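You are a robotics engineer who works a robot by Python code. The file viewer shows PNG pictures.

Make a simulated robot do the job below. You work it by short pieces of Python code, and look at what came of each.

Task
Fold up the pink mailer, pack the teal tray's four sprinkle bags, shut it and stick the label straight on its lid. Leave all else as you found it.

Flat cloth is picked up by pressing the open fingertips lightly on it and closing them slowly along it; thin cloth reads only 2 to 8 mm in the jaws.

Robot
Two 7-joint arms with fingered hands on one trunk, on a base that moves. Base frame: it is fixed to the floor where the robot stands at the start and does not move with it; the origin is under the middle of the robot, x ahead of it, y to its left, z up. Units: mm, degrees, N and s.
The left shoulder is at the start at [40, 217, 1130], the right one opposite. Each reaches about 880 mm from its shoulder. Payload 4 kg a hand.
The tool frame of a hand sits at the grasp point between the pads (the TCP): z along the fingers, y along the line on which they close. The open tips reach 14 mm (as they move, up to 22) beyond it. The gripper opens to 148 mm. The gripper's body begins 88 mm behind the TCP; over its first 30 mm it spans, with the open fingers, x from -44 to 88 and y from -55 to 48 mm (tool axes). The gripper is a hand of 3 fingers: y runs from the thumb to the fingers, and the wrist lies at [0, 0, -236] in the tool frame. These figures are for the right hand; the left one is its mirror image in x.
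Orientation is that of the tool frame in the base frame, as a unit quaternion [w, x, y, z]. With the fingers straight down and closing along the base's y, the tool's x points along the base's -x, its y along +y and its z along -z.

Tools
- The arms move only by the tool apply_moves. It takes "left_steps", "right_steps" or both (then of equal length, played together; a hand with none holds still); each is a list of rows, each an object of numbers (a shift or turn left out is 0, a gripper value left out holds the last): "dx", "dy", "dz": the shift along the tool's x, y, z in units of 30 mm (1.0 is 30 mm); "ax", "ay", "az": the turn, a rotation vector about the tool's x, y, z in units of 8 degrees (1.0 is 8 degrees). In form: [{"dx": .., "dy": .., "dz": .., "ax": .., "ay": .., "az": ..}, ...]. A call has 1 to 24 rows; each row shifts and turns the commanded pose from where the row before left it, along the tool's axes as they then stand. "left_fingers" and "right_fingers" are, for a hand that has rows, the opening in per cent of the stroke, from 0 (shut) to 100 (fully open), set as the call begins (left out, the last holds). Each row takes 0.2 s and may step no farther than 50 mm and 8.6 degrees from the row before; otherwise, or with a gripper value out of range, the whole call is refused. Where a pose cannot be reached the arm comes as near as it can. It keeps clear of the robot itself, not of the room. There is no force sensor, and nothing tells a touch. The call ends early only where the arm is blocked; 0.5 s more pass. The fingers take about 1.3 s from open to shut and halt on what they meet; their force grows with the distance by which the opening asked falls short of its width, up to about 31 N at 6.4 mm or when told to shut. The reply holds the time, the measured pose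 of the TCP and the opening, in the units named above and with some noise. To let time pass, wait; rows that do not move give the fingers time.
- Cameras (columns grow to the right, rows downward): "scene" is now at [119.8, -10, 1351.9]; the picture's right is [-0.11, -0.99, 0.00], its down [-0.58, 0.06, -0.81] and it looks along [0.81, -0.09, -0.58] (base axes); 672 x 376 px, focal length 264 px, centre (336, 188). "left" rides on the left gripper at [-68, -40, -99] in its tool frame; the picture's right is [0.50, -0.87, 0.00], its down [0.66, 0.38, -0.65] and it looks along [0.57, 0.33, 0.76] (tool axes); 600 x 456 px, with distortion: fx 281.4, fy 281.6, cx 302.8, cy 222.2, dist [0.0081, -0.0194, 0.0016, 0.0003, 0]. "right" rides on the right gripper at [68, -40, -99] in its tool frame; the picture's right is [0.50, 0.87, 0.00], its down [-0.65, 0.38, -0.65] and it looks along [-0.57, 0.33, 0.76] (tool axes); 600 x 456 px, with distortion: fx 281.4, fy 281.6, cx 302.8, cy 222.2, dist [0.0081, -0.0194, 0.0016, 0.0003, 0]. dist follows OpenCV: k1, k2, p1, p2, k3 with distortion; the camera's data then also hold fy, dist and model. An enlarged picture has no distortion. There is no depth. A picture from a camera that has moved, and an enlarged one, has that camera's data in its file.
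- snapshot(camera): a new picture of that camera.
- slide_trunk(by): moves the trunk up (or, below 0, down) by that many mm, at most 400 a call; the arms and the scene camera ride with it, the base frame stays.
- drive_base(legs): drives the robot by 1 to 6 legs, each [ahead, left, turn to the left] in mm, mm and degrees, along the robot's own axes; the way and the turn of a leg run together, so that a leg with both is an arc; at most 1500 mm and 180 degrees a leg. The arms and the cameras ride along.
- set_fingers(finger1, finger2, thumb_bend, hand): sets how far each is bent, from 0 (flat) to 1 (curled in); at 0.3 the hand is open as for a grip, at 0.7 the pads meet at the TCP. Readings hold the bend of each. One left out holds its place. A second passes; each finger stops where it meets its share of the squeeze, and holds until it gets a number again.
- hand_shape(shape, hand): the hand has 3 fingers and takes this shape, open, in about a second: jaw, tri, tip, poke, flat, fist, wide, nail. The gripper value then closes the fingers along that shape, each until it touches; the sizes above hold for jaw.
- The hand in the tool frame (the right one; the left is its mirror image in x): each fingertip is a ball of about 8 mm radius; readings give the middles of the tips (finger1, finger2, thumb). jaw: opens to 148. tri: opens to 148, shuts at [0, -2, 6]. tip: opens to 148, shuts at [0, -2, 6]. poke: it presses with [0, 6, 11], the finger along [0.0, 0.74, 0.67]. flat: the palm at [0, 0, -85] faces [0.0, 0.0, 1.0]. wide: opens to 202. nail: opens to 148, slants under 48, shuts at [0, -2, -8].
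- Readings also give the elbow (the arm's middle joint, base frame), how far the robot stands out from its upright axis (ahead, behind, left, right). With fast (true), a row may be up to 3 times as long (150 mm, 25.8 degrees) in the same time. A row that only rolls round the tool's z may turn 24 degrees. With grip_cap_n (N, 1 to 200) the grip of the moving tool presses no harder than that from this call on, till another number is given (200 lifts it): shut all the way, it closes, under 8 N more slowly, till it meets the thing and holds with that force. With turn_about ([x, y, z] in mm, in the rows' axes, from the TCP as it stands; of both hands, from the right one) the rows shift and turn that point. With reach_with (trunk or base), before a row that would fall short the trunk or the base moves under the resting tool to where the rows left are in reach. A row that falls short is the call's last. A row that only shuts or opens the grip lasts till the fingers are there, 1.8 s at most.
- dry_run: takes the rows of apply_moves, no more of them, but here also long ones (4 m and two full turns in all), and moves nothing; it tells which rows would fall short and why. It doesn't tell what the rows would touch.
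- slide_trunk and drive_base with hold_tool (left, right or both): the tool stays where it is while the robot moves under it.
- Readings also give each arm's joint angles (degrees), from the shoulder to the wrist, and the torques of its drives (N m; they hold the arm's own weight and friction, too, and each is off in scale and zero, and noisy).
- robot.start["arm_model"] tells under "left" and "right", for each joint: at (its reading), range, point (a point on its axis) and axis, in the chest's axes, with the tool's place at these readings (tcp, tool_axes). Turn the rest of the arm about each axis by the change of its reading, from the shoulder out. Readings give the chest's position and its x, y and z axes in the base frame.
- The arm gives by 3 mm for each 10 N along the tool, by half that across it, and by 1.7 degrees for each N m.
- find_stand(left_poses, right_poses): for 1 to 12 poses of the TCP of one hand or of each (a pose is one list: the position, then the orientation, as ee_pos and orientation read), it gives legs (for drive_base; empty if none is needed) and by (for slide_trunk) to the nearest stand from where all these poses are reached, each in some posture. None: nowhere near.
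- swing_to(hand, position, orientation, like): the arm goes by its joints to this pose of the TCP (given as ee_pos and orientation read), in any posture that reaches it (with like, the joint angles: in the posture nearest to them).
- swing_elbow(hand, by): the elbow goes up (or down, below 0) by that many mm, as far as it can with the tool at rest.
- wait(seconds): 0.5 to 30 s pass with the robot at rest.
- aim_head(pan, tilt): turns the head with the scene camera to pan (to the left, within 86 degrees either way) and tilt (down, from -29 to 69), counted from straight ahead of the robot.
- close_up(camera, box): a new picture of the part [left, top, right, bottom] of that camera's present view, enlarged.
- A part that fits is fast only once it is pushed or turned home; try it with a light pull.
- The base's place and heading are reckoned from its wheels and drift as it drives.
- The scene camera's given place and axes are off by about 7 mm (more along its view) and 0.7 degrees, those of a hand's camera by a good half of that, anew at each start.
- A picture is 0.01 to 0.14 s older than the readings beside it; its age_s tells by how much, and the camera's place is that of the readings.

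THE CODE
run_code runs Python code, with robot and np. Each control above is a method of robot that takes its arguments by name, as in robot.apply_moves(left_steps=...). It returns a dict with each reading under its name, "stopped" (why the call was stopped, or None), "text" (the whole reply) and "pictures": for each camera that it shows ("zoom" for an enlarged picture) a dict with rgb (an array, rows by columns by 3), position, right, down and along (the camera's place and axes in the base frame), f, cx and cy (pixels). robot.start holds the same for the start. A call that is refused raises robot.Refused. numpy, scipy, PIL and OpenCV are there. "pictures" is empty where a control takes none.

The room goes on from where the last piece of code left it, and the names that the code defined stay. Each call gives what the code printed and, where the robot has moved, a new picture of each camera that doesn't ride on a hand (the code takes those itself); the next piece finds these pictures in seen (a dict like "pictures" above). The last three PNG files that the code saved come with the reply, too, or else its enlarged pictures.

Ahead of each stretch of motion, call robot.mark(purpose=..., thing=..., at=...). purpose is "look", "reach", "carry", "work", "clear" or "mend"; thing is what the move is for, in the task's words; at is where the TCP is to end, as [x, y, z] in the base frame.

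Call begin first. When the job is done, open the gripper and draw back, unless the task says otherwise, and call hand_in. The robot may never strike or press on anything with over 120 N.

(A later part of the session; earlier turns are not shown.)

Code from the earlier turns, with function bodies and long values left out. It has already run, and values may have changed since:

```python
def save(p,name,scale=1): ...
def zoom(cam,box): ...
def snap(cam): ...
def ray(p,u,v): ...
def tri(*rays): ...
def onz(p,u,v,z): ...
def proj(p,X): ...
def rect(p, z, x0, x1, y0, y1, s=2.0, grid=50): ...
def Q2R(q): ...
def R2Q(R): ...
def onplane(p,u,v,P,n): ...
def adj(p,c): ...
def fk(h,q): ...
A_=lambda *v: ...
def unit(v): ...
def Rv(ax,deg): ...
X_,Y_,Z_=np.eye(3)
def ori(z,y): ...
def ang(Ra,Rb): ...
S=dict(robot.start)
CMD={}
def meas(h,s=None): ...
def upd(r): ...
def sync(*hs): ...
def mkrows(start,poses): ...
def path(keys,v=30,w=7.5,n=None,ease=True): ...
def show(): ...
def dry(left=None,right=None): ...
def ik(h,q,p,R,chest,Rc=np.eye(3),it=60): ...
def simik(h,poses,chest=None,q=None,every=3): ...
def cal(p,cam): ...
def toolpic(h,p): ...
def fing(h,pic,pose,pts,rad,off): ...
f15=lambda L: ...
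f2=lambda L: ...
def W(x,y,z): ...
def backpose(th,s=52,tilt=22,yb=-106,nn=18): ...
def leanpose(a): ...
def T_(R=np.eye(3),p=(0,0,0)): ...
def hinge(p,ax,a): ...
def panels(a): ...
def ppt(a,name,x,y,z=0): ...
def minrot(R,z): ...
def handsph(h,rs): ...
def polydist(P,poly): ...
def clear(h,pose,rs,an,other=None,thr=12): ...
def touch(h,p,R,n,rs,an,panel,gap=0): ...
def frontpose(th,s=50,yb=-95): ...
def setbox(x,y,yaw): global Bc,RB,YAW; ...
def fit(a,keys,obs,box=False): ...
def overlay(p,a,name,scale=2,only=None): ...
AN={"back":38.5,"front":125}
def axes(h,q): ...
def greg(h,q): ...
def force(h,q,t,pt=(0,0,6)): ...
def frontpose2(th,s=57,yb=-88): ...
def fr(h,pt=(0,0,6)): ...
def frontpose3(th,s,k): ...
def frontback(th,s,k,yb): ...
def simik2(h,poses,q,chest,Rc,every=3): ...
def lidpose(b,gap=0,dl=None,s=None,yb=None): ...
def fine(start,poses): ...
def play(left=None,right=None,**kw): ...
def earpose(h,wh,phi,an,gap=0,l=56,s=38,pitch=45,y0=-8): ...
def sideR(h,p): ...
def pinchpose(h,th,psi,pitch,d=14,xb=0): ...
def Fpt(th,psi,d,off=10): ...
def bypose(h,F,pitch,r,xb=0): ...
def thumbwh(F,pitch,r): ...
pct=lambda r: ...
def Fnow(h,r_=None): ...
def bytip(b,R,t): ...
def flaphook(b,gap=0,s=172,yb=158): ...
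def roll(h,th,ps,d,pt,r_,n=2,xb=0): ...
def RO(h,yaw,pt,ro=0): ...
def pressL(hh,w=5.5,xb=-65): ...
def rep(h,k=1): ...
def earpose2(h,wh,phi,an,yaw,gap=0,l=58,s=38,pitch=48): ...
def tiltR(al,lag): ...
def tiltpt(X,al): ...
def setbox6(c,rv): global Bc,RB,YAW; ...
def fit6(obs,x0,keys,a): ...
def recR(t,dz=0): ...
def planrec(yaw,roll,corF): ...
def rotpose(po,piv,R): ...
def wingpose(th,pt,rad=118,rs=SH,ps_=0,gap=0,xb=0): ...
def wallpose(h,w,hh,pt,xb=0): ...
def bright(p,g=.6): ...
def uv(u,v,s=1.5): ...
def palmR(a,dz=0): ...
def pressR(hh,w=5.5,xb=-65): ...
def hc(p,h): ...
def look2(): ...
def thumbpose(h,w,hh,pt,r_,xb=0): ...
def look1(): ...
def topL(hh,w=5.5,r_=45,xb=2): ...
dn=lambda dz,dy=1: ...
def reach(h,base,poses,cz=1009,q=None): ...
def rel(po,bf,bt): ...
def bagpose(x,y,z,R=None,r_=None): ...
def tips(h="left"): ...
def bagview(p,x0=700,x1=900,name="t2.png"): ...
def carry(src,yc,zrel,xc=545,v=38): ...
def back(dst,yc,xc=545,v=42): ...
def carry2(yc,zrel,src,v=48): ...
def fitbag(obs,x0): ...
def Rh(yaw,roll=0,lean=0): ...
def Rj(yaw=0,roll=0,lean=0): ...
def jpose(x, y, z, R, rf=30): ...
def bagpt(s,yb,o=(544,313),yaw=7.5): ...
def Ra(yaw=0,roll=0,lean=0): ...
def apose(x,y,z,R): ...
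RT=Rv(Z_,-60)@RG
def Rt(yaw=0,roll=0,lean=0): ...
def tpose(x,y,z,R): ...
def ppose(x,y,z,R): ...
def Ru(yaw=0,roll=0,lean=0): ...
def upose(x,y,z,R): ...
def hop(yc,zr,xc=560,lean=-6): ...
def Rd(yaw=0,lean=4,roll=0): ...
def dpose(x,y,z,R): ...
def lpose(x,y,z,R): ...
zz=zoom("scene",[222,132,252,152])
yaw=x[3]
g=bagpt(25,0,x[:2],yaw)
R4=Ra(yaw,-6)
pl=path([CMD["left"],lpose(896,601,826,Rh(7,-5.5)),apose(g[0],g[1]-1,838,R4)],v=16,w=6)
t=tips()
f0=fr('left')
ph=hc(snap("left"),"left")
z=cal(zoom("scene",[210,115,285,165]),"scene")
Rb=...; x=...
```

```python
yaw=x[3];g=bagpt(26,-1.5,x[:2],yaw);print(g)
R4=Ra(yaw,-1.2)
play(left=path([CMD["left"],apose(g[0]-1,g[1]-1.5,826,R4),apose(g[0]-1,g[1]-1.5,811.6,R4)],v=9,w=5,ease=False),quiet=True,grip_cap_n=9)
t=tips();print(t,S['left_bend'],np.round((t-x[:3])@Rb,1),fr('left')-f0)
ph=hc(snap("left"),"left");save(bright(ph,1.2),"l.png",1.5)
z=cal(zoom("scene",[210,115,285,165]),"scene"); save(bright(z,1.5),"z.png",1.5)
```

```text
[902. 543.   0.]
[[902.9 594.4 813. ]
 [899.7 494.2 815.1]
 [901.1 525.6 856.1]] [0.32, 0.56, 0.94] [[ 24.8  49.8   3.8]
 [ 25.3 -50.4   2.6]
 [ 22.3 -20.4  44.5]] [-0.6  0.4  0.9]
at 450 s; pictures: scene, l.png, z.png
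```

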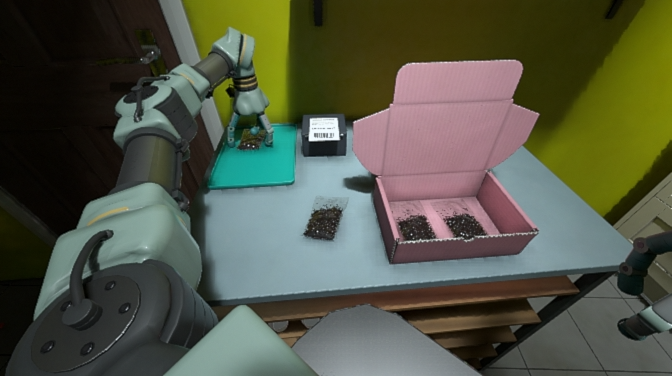

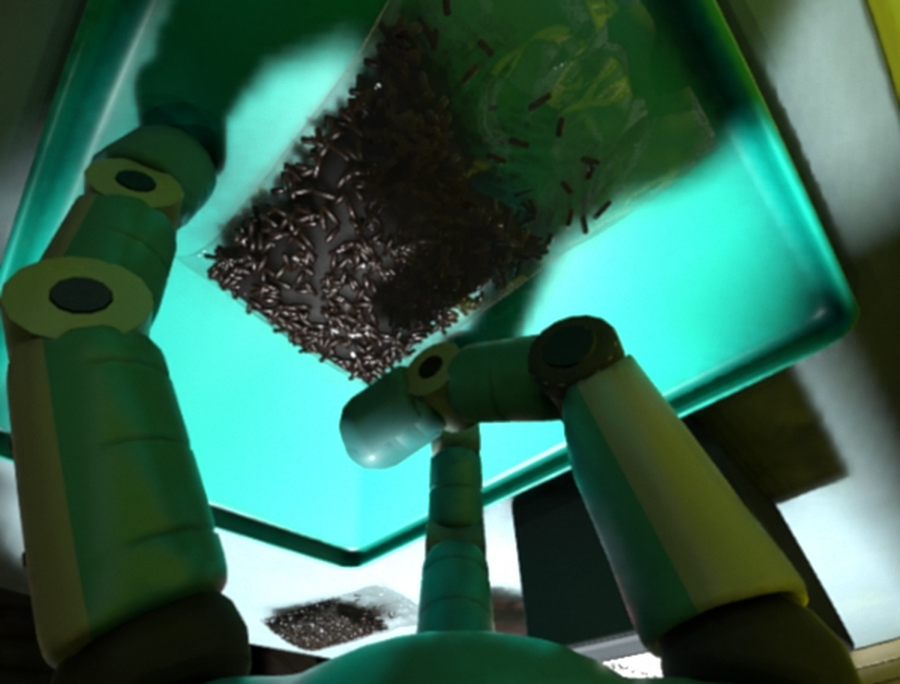

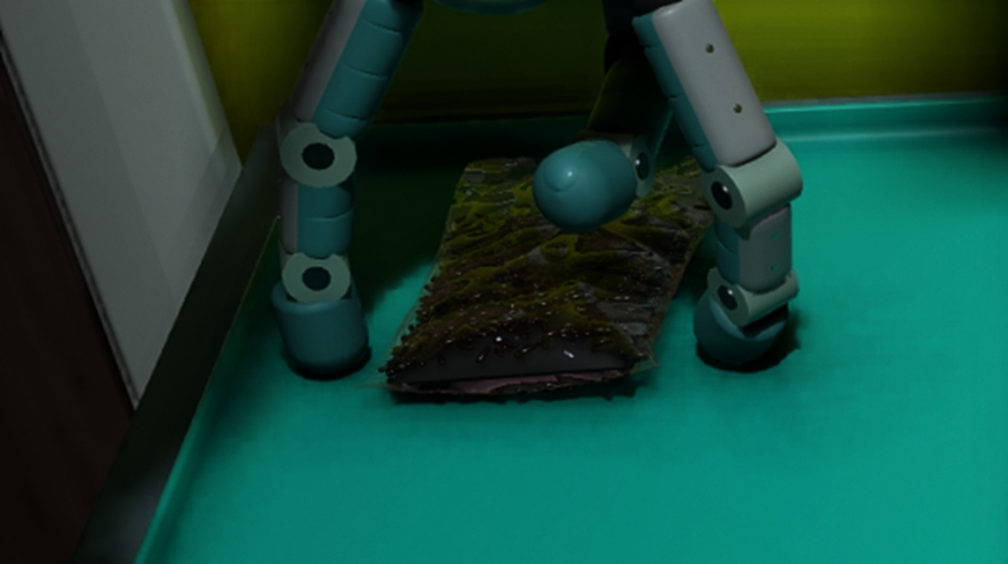

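```python
play(left=[apose(g[0]-1,g[1]-1.5,810.2,R4)],quiet=True)
print(tips(),fr('left')-f0)
r=upd(robot.set_fingers(finger1=0.40,finger2=0.605,hand="left"))
t=tips();sp=np.linalg.norm(t[0]-t[1]);print(t,sp,S['left_bend'],S['left_fingertips'],fr('left')-f0)
ok=89<sp<94.5
if ok:
    robot.mark(purpose="carry",thing="fourth sprinkle bag",at=[630,462,815])
    k=[CMD["left"],apose(880,540,836,Ra(yaw,-1.2,-3)),apose(740,515,842,Ra(0,-1.2,-5)),apose(615,480,838,Ra(0,-1.2,-4)),apose(603,476,808,Ra(0,-1.2))]
    play(left=path(k,v=47),quiet=True)
    t=tips();print("carried",t,np.linalg.norm(t[0]-t[1]),S['left_bend'],fr('left')-f0)
ph=hc(snap("left"),"left");save(bright(ph,1.2),"l.png",1.5)
z=cal(zoom("scene",[205,180,305,250] if ok else [210,115,285,165]),"scene"); save(bright(z,1.5),"z.png",1.5)
```

```text
[[902.5 595.  812.2]
 [899.6 494.8 814.2]
 [901.7 526.2 853.8]] [-0.7  0.2  0.1]
[[903.3 594.5 812.9]
 [906.1 501.4 815.4]
 [901.6 525.6 853.6]] 93.1741380426994 [0.32, 0.62, 0.95] [[-68.1, 38.1, 5.4], [21.4, 12.2, 4.8], [-0.1, 22.6, -33.8]] [-0.2  0.6 -0.4]
carried [[604.7 524.4 807.2]
 [609.1 432.4 810.7]
 [605.1 458.1 849.5]] 92.17277255241913 [0.34, 0.6, 0.93] [ 0.7 -0.8 -1.8]
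at 456 s; pictures: scene, l.png, z.png
```

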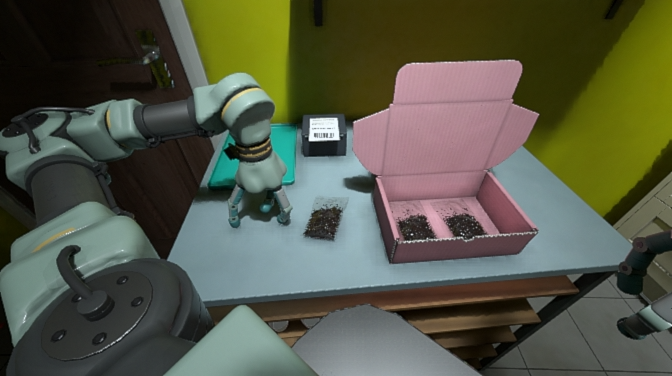

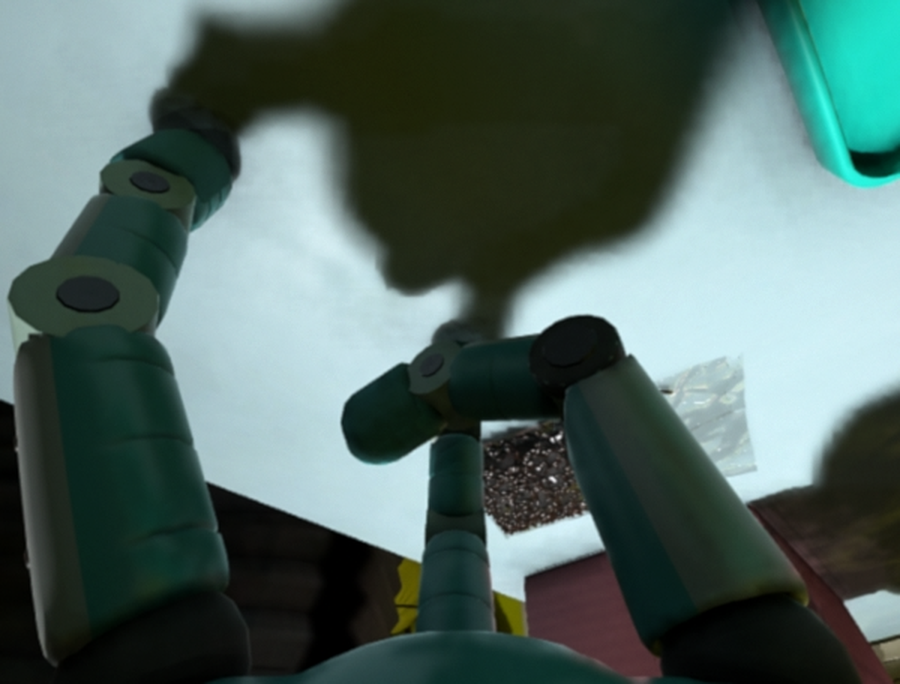

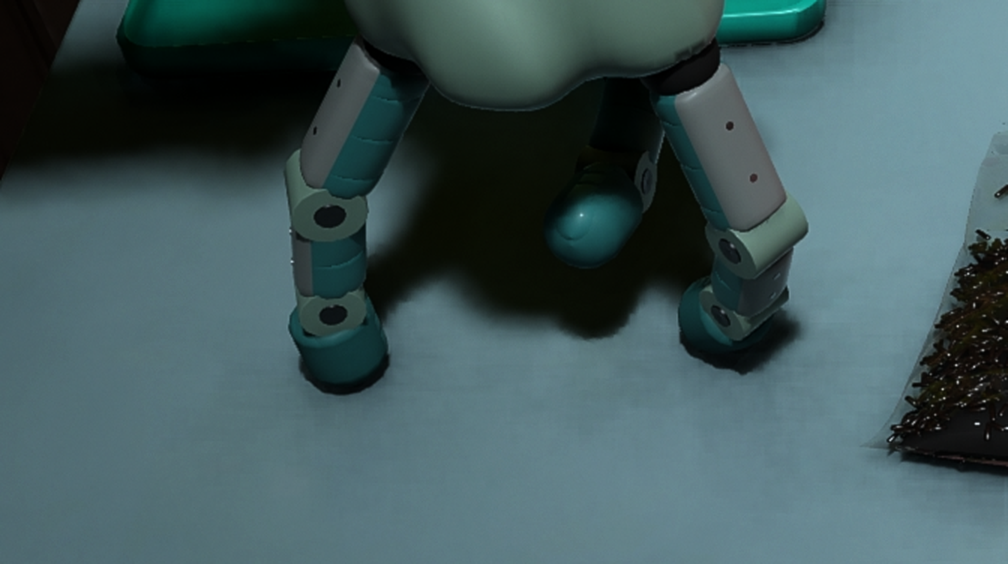

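```python
z=cal(zoom("scene",[280,175,370,250]),"scene"); save(bright(z,1.5),"z0.png",1.5)
rP=30
EM=(A_(.866*rP,.5*rP,6.3)+A_(0,-rP,6.3))/2
def Re(yaw=0,roll=0,lean=0): return Rv(Z_,yaw)@Rv(X_,roll)@Rv(Y_,lean)@Rv(Z_,30)@RT
def epose(x,y,z,R): return A_(x,y,z)-R@EM,R      # midpoint of the pair (finger2, thumb)
yaw=-17;q=bagpt(50,-50,(558,356),yaw);print(q)
robot.mark(purpose="mend",thing="third sprinkle bag, push it to the table's left edge",at=[615,582,819])
k=[CMD["left"],apose(600,465,842,Ra(-5)),epose(q[0],q[1],842,Re(yaw))]
pl=path(k,v=36,w=8);_=dry(pl,None);print([clear("left",po,(84,30,30),AN,thr=20) for po in pl[-2:]])
play(left=pl,quiet=True,grip_cap_n=20)
r=upd(robot.set_fingers(finger1=0.29,finger2=0.58,thumb_bend=0.58,hand="left"))
t=tips();print(t,S['left_bend'],S['left_fingertips']);f0=fr('left');print(f0)
ph=hc(snap("left"),"left");save(bright(ph,1.5),"l.png",1.5)
z=cal(zoom("scene",[275,175,375,250]),"scene"); save(bright(z,1.5),"z.png",1.5)
```

```text
[591.2 293.6   0. ]
every row is in reach
left fingertips at the last pose, as now bent (base frame): [[619.0, 380.0, 842.0], [571.0, 303.0, 843.0], [581.0, 326.0, 883.0]]
['', 'dL:19(thK)']
[[621.4 389.9 844.6]
 [566.1 301.8 844. ]
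 [611.2 295.2 850.3]] [0.28, 0.57, 0.6] [[-72.7, 42.9, 5.0], [27.9, 16.4, 5.9], [-0.5, -19.2, -0.5]]
[ 0.6  1.2 -0.7]
at 459 s; pictures: scene, z0.png, l.png, z.png
```

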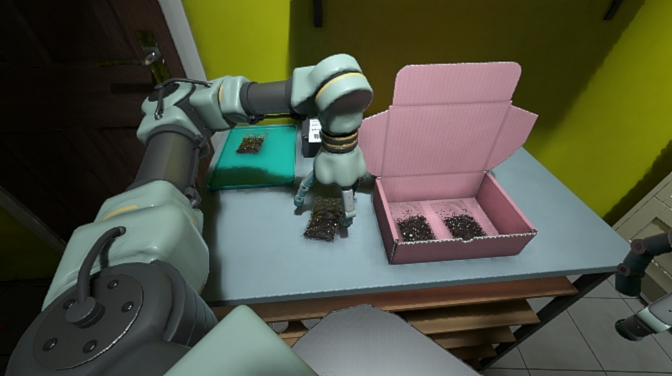

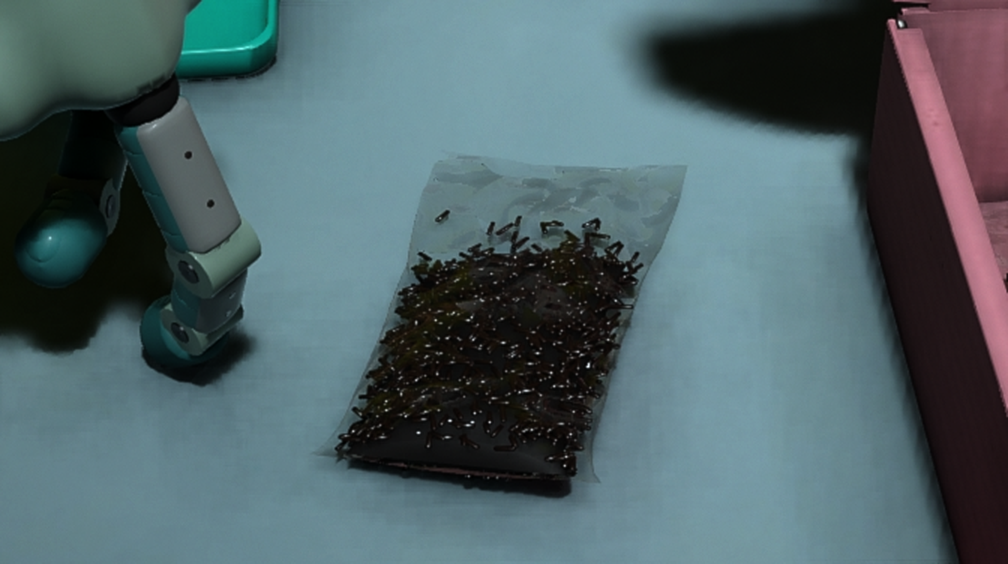

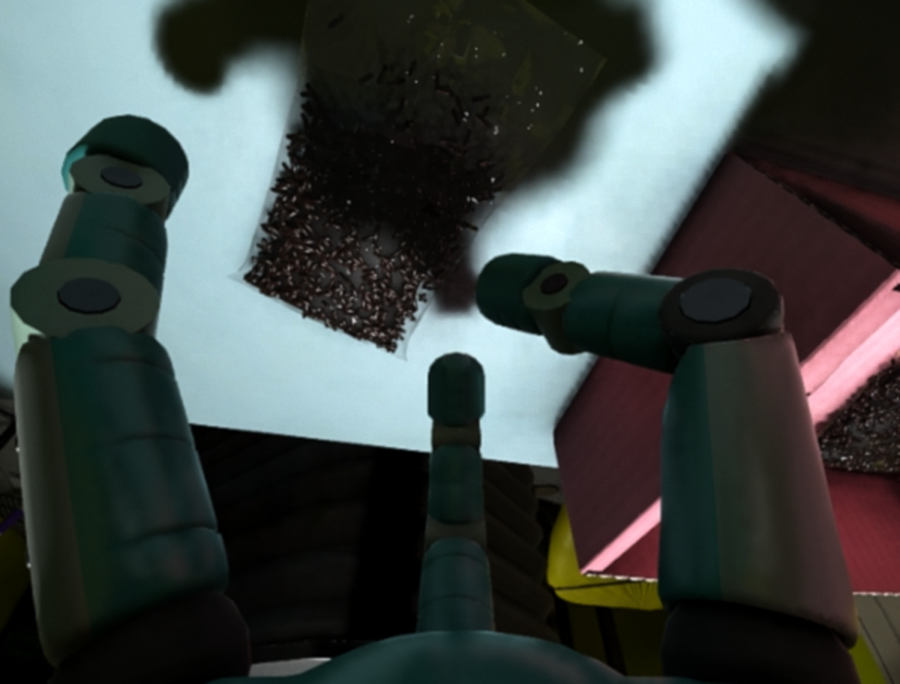

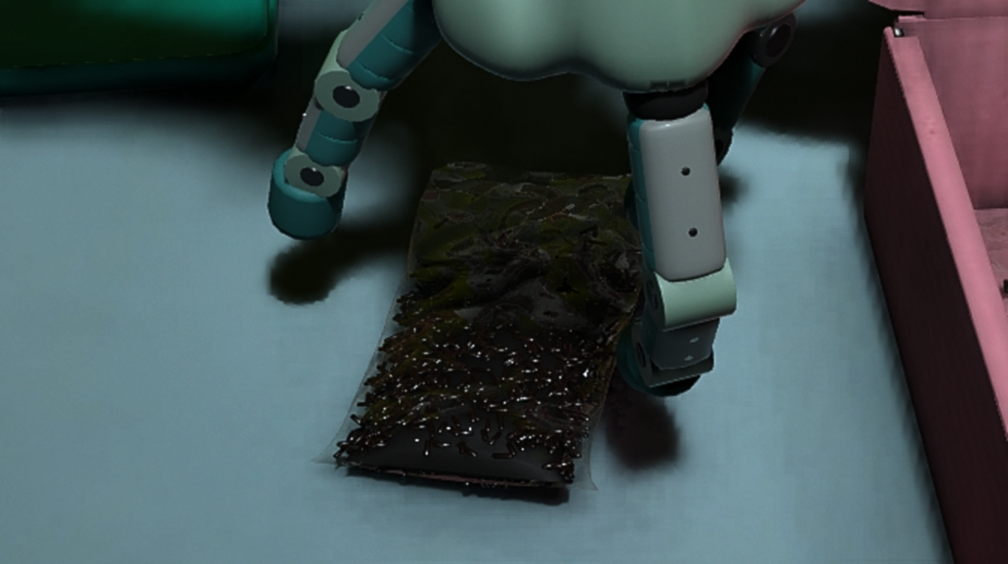

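```python
x,Rb=fitbag([(z,"nl",*uv(313,461)),(z,"nr",*uv(597,489)),(z,"fl",*uv(433,170)),(ph,"nl",*uv(228,277)),(ph,"nr",*uv(407,360)),(ph,"fr",*uv(605,60))],[556,354,812,-17,4,-7])
yaw=x[3];q=bagpt(50,-50.5,x[:2],yaw);print(q)
k=[CMD["left"],epose(q[0]-1,q[1]-1.5,826,Re(yaw)),epose(q[0]-1,q[1]-1.5,811.5,Re(yaw,0,1.5))]
play(left=path(k,v=9,ease=False),quiet=True)
t=tips();print(t,S['left_bend'],np.round((t-x[:3])@Rb,1),fr('left')-f0)
k=[CMD["left"],epose(q[0]+13,q[1]+62,811.5,Re(yaw+6,0,1.5))]
play(left=path(k,v=18),quiet=True)
t=tips();print(t,fr('left')-f0)
ph=hc(snap("left"),"left");save(bright(ph,1.5),"l.png",1.5)
z=cal(zoom("scene",[245,175,345,250]),"scene"); save(bright(z,1.5),"z.png",1.5)
```

```text
[553.1 354.9 810.8 -16.1   5.   -6.7] rms 1.3 {'nl': array([563., 391., 806.]), 'nr': array([543., 319., 815.]), 'fl': array([685., 356., 795.]), 'fr': array([665., 283., 804.])}
tips in bag frame [[ 52.6  47.8  44.4]
 [ 24.2 -51.2  29.6]
 [ 68.6 -46.2  40.5]]
[587.1 292.5   0. ]
[[614.7 387.1 812.8]
 [560.1 298.6 812.4]
 [613.4 283.2 811.4]] [0.28, 0.57, 0.57] [[ 49.8  47.   11.9]
 [ 22.1 -52.2  -2.6]
 [ 77.4 -52.6   1.2]] [ 0.3 -0.1 -1. ]
[[618.7 453.1 812.5]
 [574.  359.2 812.7]
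 [628.7 349.6 811.4]] [-0.3  0.3 -0.5]
at 461 s; pictures: scene, l.png, z.png
```

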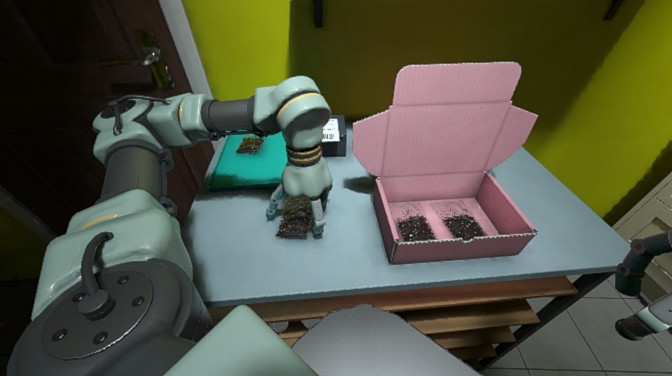

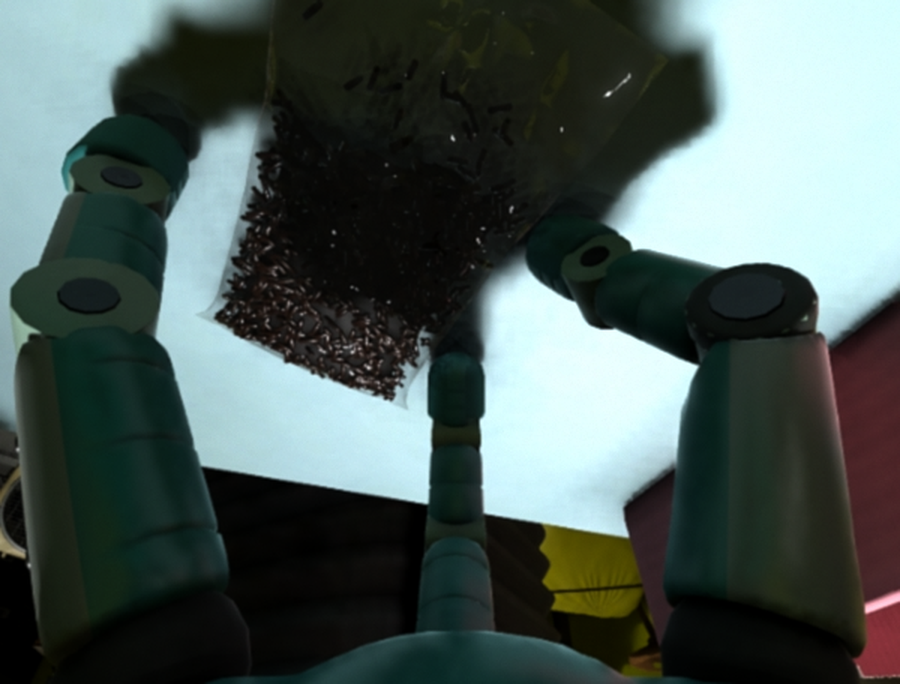

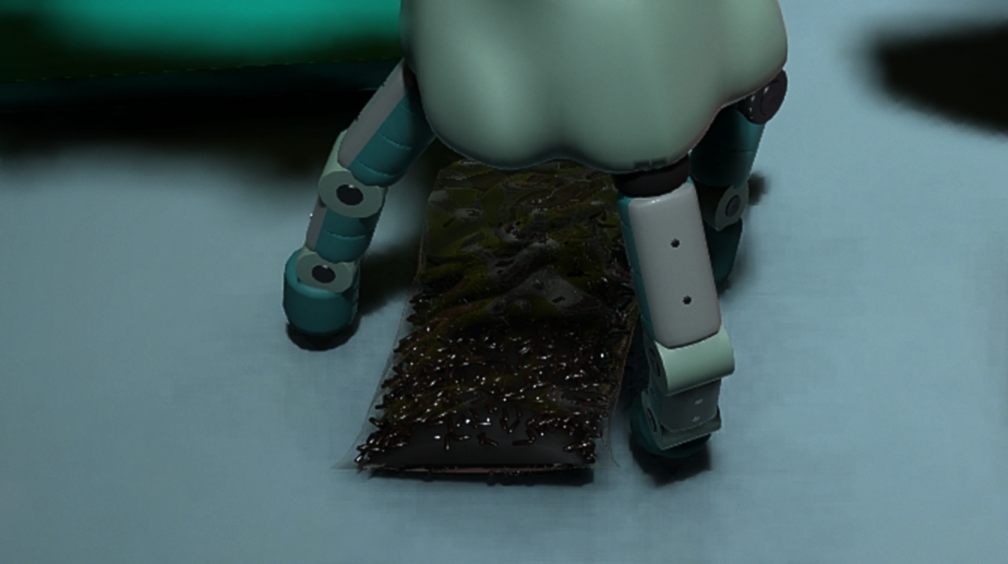

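```python
k=[CMD["left"],epose(608,440,811.5,Re(-4,0,1.5)),epose(610,535,811.5,Re(0,0,1.5))]
pl=path(k,v=30);pl+=path([pl[-1],epose(610,556,811.5,Re(0,0,1.5))],n=2,ease=False)
pl=path(k+[epose(610,556,811.5,Re(0,0,1.5))],v=24);_=dry(pl,None)
play(left=pl,quiet=True)
t=tips();print(t,fr('left')-f0,S['left_joint angles'])
ph=hc(snap("left"),"left");save(bright(ph,1.5),"l.png",1.5)
rect(bright(ph,1.5),799,540,720,540,700,4.5,20).save("t.png")
z=cal(zoom("scene",[150,165,250,245]),"scene"); save(bright(z,1.7),"z.png",1.5)
```

```text
every row is in reach
left fingertips at the last pose, as now bent (base frame): [[611.0, 657.0, 813.0], [584.0, 556.0, 813.0], [640.0, 556.0, 812.0]]
[[612.6 654.8 812.5]
 [584.4 554.7 813. ]
 [639.8 554.5 811.9]] [-1.2  0.5 -2. ] [85.6, 109.2, -76.4, 133.2, -121.0, 118.3, -3.2]
at 464 s; pictures: scene, l.png, t.png, z.png
```

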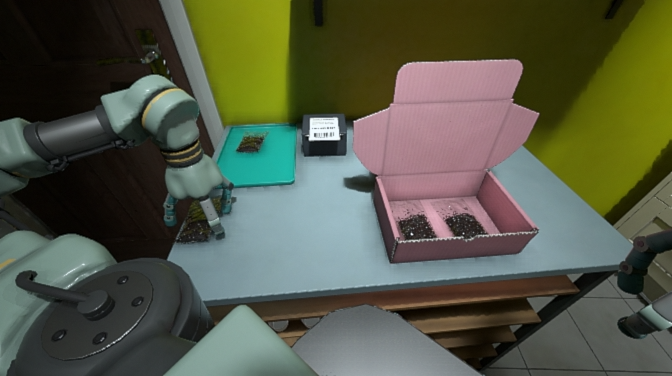

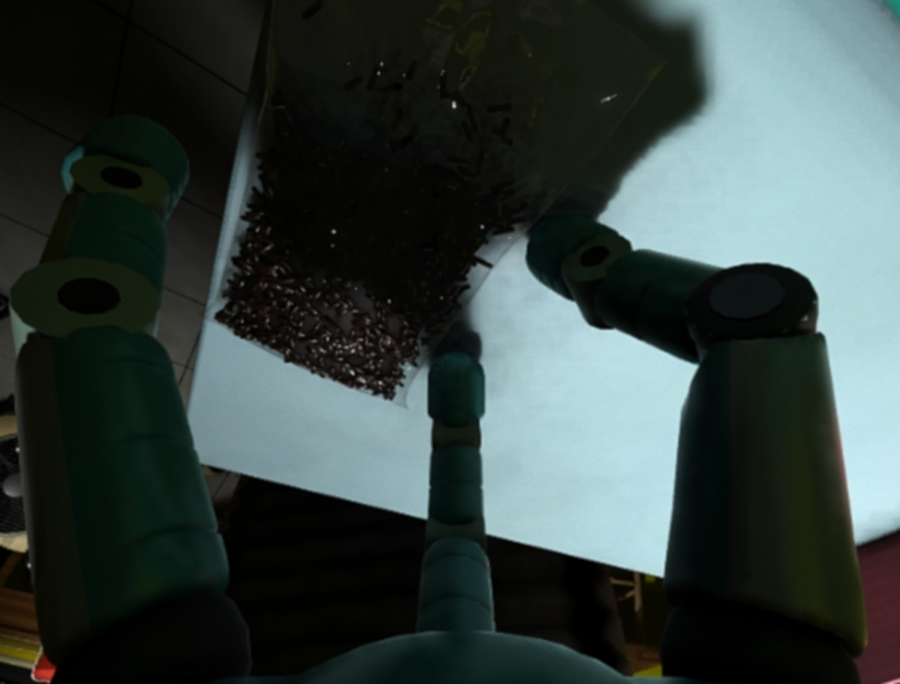

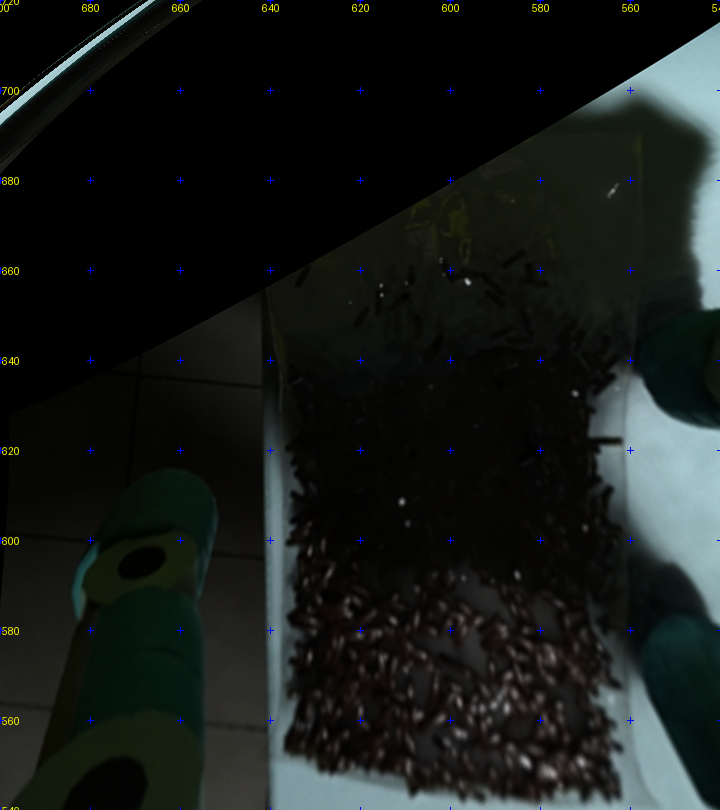

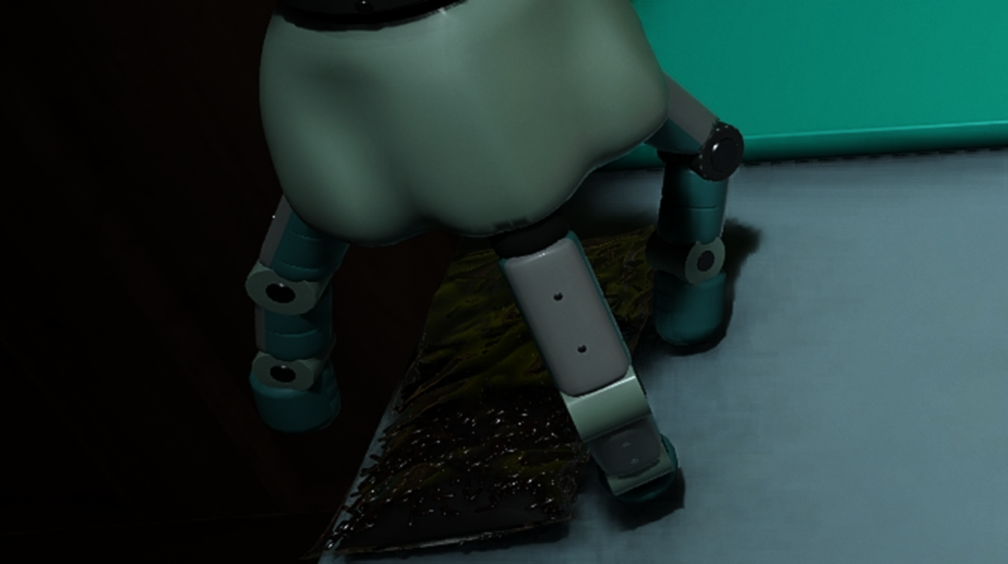

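```python
k=[CMD["left"],epose(610,563,811.0,Re(0,-4,1)),epose(610,568,809.3,Re(0,-7.5,0.8))]
play(left=path(k,n=4,ease=False),quiet=True,grip_cap_n=18)
t=tips();print(t,S['left_bend'],fr('left')-f0)
ph=hc(snap("left"),"left");save(bright(ph,1.5),"l.png",1.5)
z=cal(zoom("scene",[145,175,245,255]),"scene"); save(bright(z,1.9),"z.png",1.5)
```

```text
[[612.7 667.4 798.2]
 [585.  567.9 810.9]
 [640.5 568.  810.4]] [0.28, 0.57, 0.57] [ 0.2 -0.4 -3.5]
at 465 s; pictures: scene, l.png, z.png
```

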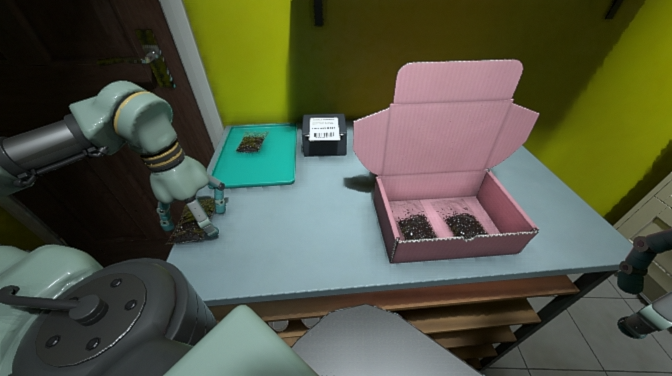

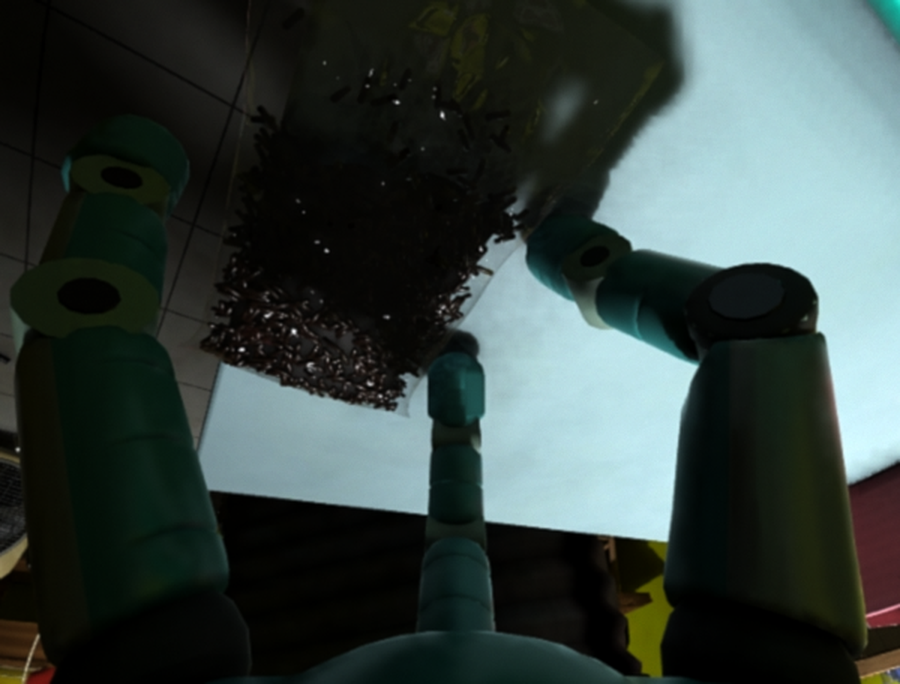

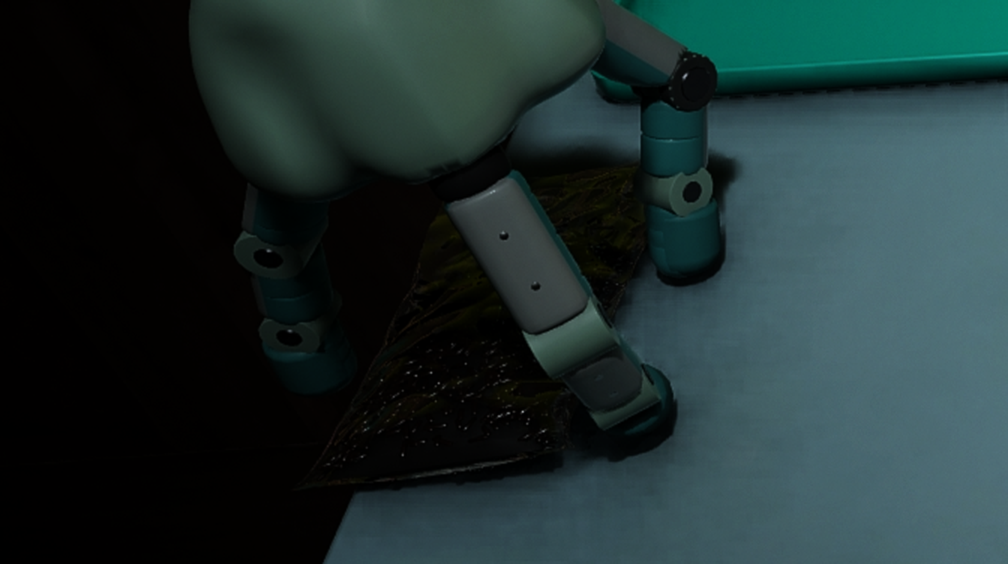

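```python
r=upd(robot.set_fingers(finger1=0.50,hand="left"))
t=tips();print(t,S['left_bend'],S['left_fingertips'],fr('left')-f0)
ph=hc(snap("left"),"left");save(bright(ph,1.8),"l.png",1.5)
z=cal(zoom("scene",[150,185,240,255]),"scene"); save(bright(z,2.2),"z.png",1.5)
```

```text
[[614.2 657.7 796.5]
 [583.7 569.5 810. ]
 [639.9 568.  810. ]] [0.34, 0.56, 0.58] [[-65.2, 36.8, 8.1], [27.2, 18.3, 6.5], [0.3, -31.0, 6.0]] [-0.  -0.7 -2.3]
at 467 s; pictures: scene, l.png, z.png
```

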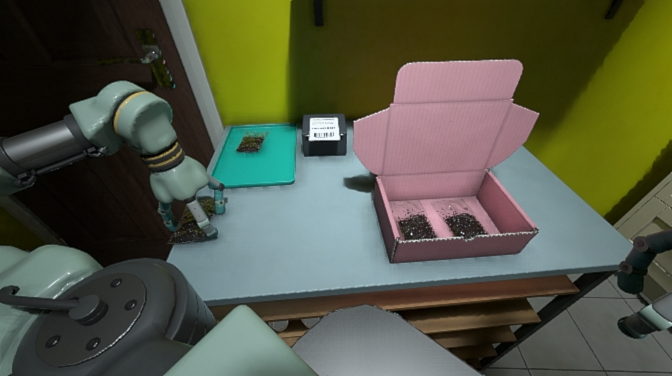

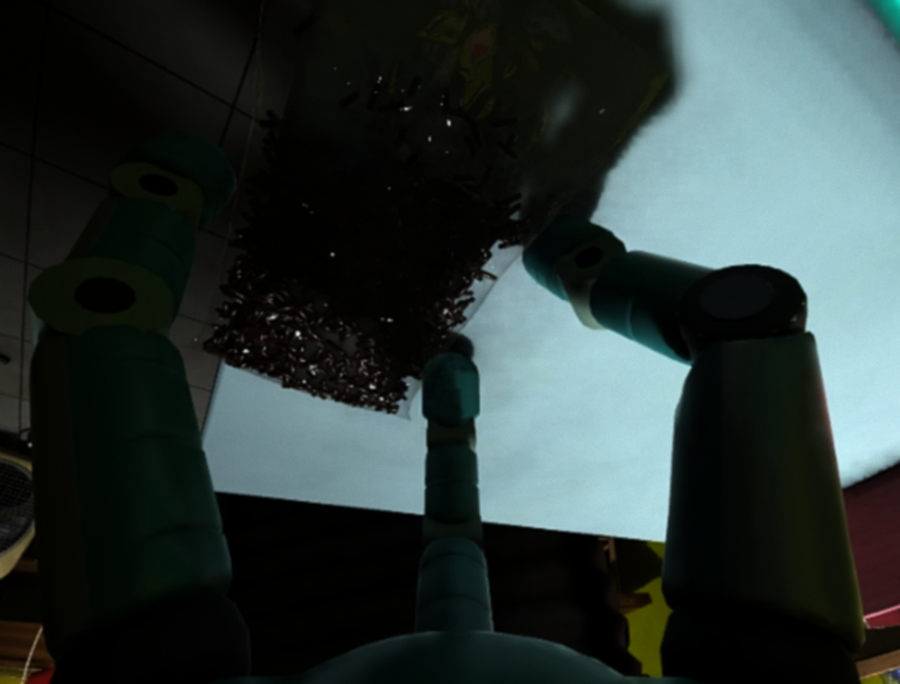

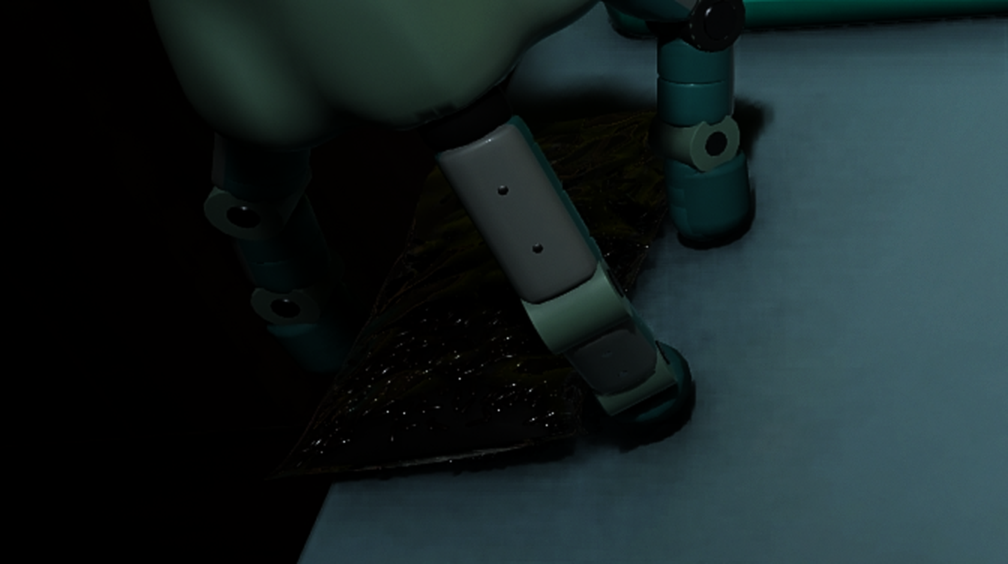

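```python
robot.mark(purpose="carry",thing="third sprinkle bag",at=[562,40,845])
play(left=path([CMD["left"],epose(610,566,830,Re(0,-7,0.8))],n=3,ease=False),quiet=True)
t=tips();print(t,S['left_bend'],S['left_fingertips'],fr('left')-f0)
ph=hc(snap("left"),"left");save(bright(ph,1.8),"l.png",1.5)
z=cal(zoom("scene",[145,175,235,245]),"scene"); save(bright(z,2.2),"z.png",1.5)
```

```text
[[613.5 655.8 818.1]
 [582.7 567.5 832.2]
 [638.  567.  830.2]] [0.34, 0.56, 0.58] [[-65.2, 36.8, 8.1], [27.6, 18.7, 5.4], [0.1, -29.3, 6.6]] [ 0.3 -0.8 -2.4]
at 468 s; pictures: scene, l.png, z.png
```

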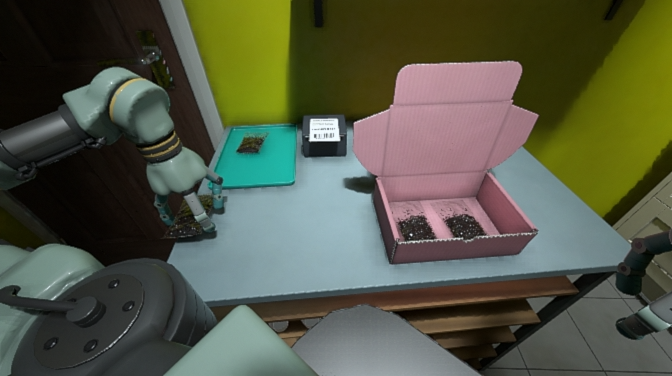

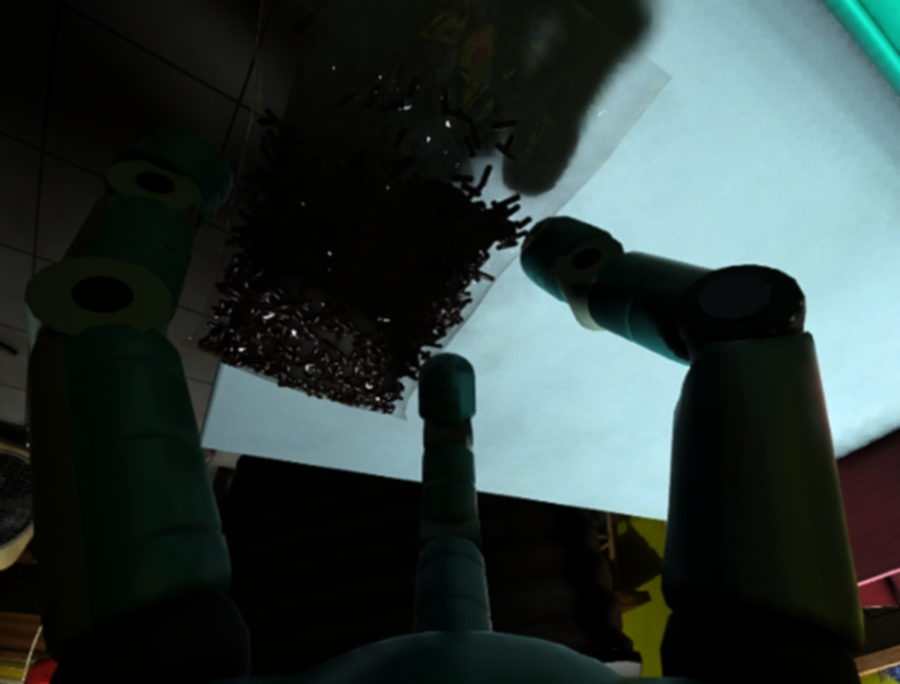

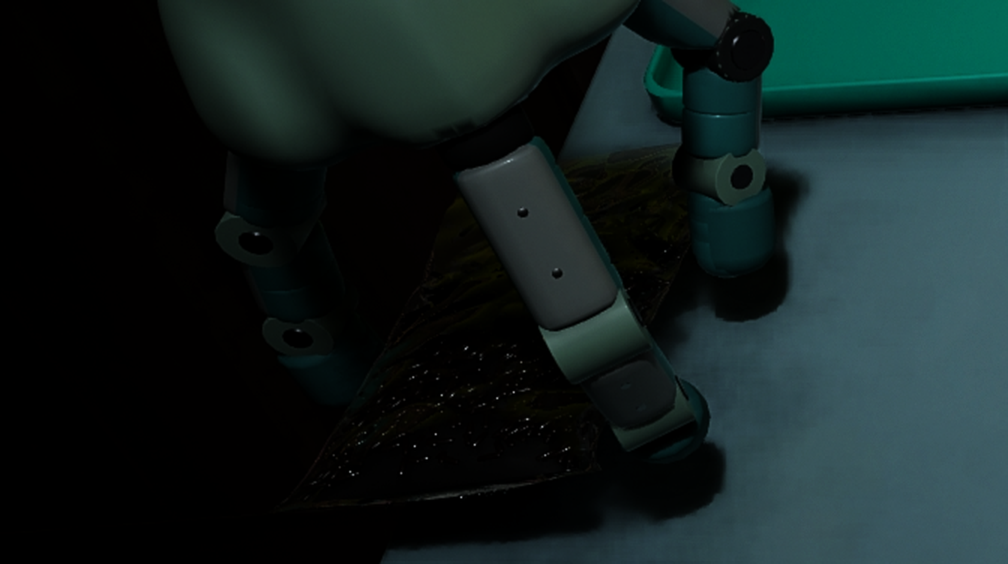

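```python
RE=Re(0,-5,-9)
def ecarry(yp,zr,xc=563):
    return [epose(592,480,850,Re(0,-6,-2)),epose(556,335,900,Re(0,-5,-7)),epose(550,240,922,RE),epose(553,yp+45,918,RE),epose(xc-1,yp+2,878,RE),epose(xc,yp,zr,RE)]
pl=path([CMD["left"]]+ecarry(22,839),v=42);print(len(pl));_=dry(pl,None)
print([c for c in (clear("left",po,(75,31,31),AN,thr=14) for po in pl) if c])
play(left=pl,quiet=True)
t=tips();print(t,S['left_bend'],fr('left')-f0,S['left_elbow'])
ph=hc(snap("left"),"left");save(bright(ph,1.2),"l.png",1.5)
z=cal(zoom("scene",[360,160,560,280]),"scene"); save(bright(z,1.3),"z.png",1.5)
```

```text
16
every row is in reach
left fingertips at the last pose, as now bent (base frame): [[564.0, 112.0, 831.0], [534.0, 24.0, 836.0], [589.0, 23.0, 845.0]]
['table:14(f1T)', 'front:12(f2K)']
[[563.4 111.8 833.9]
 [533.6  23.7 839.6]
 [587.7  23.1 847.3]] [0.34, 0.57, 0.58] [ 0.8 -0.8 -1.8] [628.5, 315.4, 1041.5]
at 471 s; pictures: scene, l.png, z.png
```

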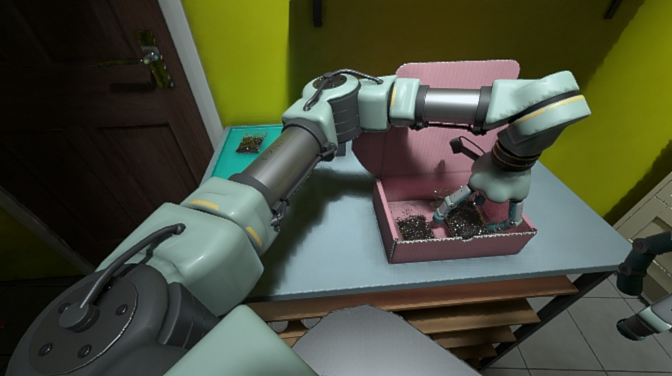

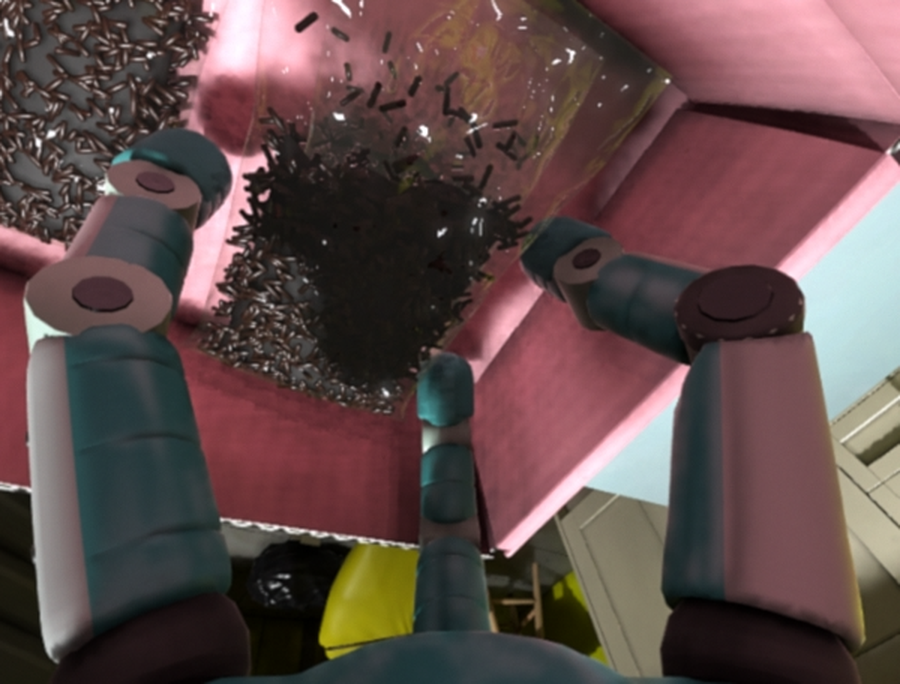

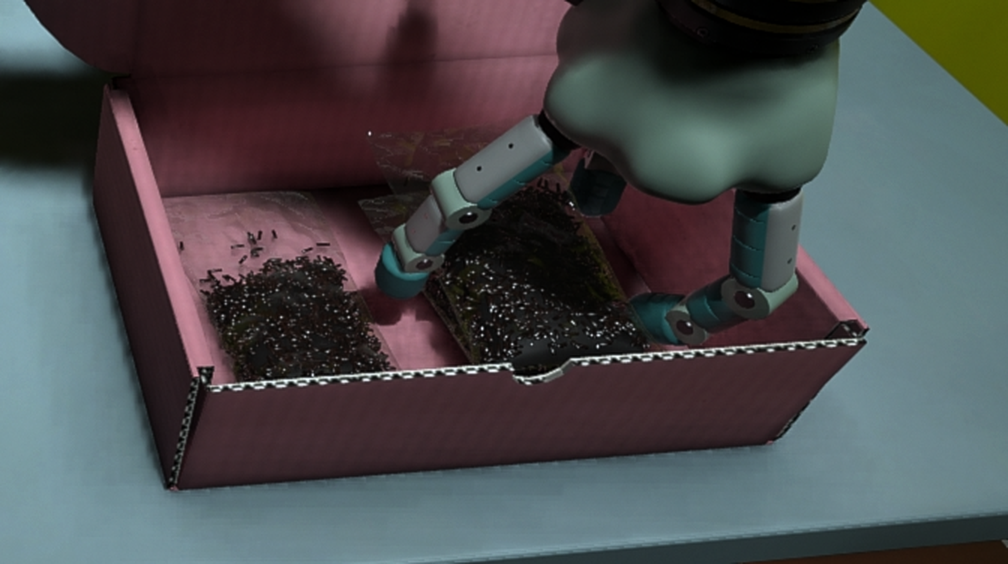

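```python
play(left=path([CMD["left"],epose(564,22,829,RE)],n=2,ease=False),quiet=True)
print(tips(),fr('left')-f0)
robot.mark(purpose="clear",thing="third sprinkle bag",at=[560,45,915])
r=upd(robot.set_fingers(finger1=0.26,hand="left"))
print(tips(),S['left_bend'])
ph=hc(snap("left"),"left");save(bright(ph,1.2),"l.png",1.5)
z=cal(zoom("scene",[360,160,560,280]),"scene"); save(bright(z,1.3),"z.png",1.5)
z4=cal(zoom("scene",[215,118,290,165]),"scene"); save(bright(z4,1.5),"z4.png",1.5)
```

```text
[[564.6 111.2 821.7]
 [534.6  23.3 827.5]
 [588.6  22.5 835.1]] [0.3 0.3 0.3]
[[563.  123.1 824.9]
 [536.1  19.8 827.8]
 [591.   21.1 835.2]] [0.26, 0.57, 0.57]
at 474 s; pictures: scene, l.png, z.png, z4.png
```

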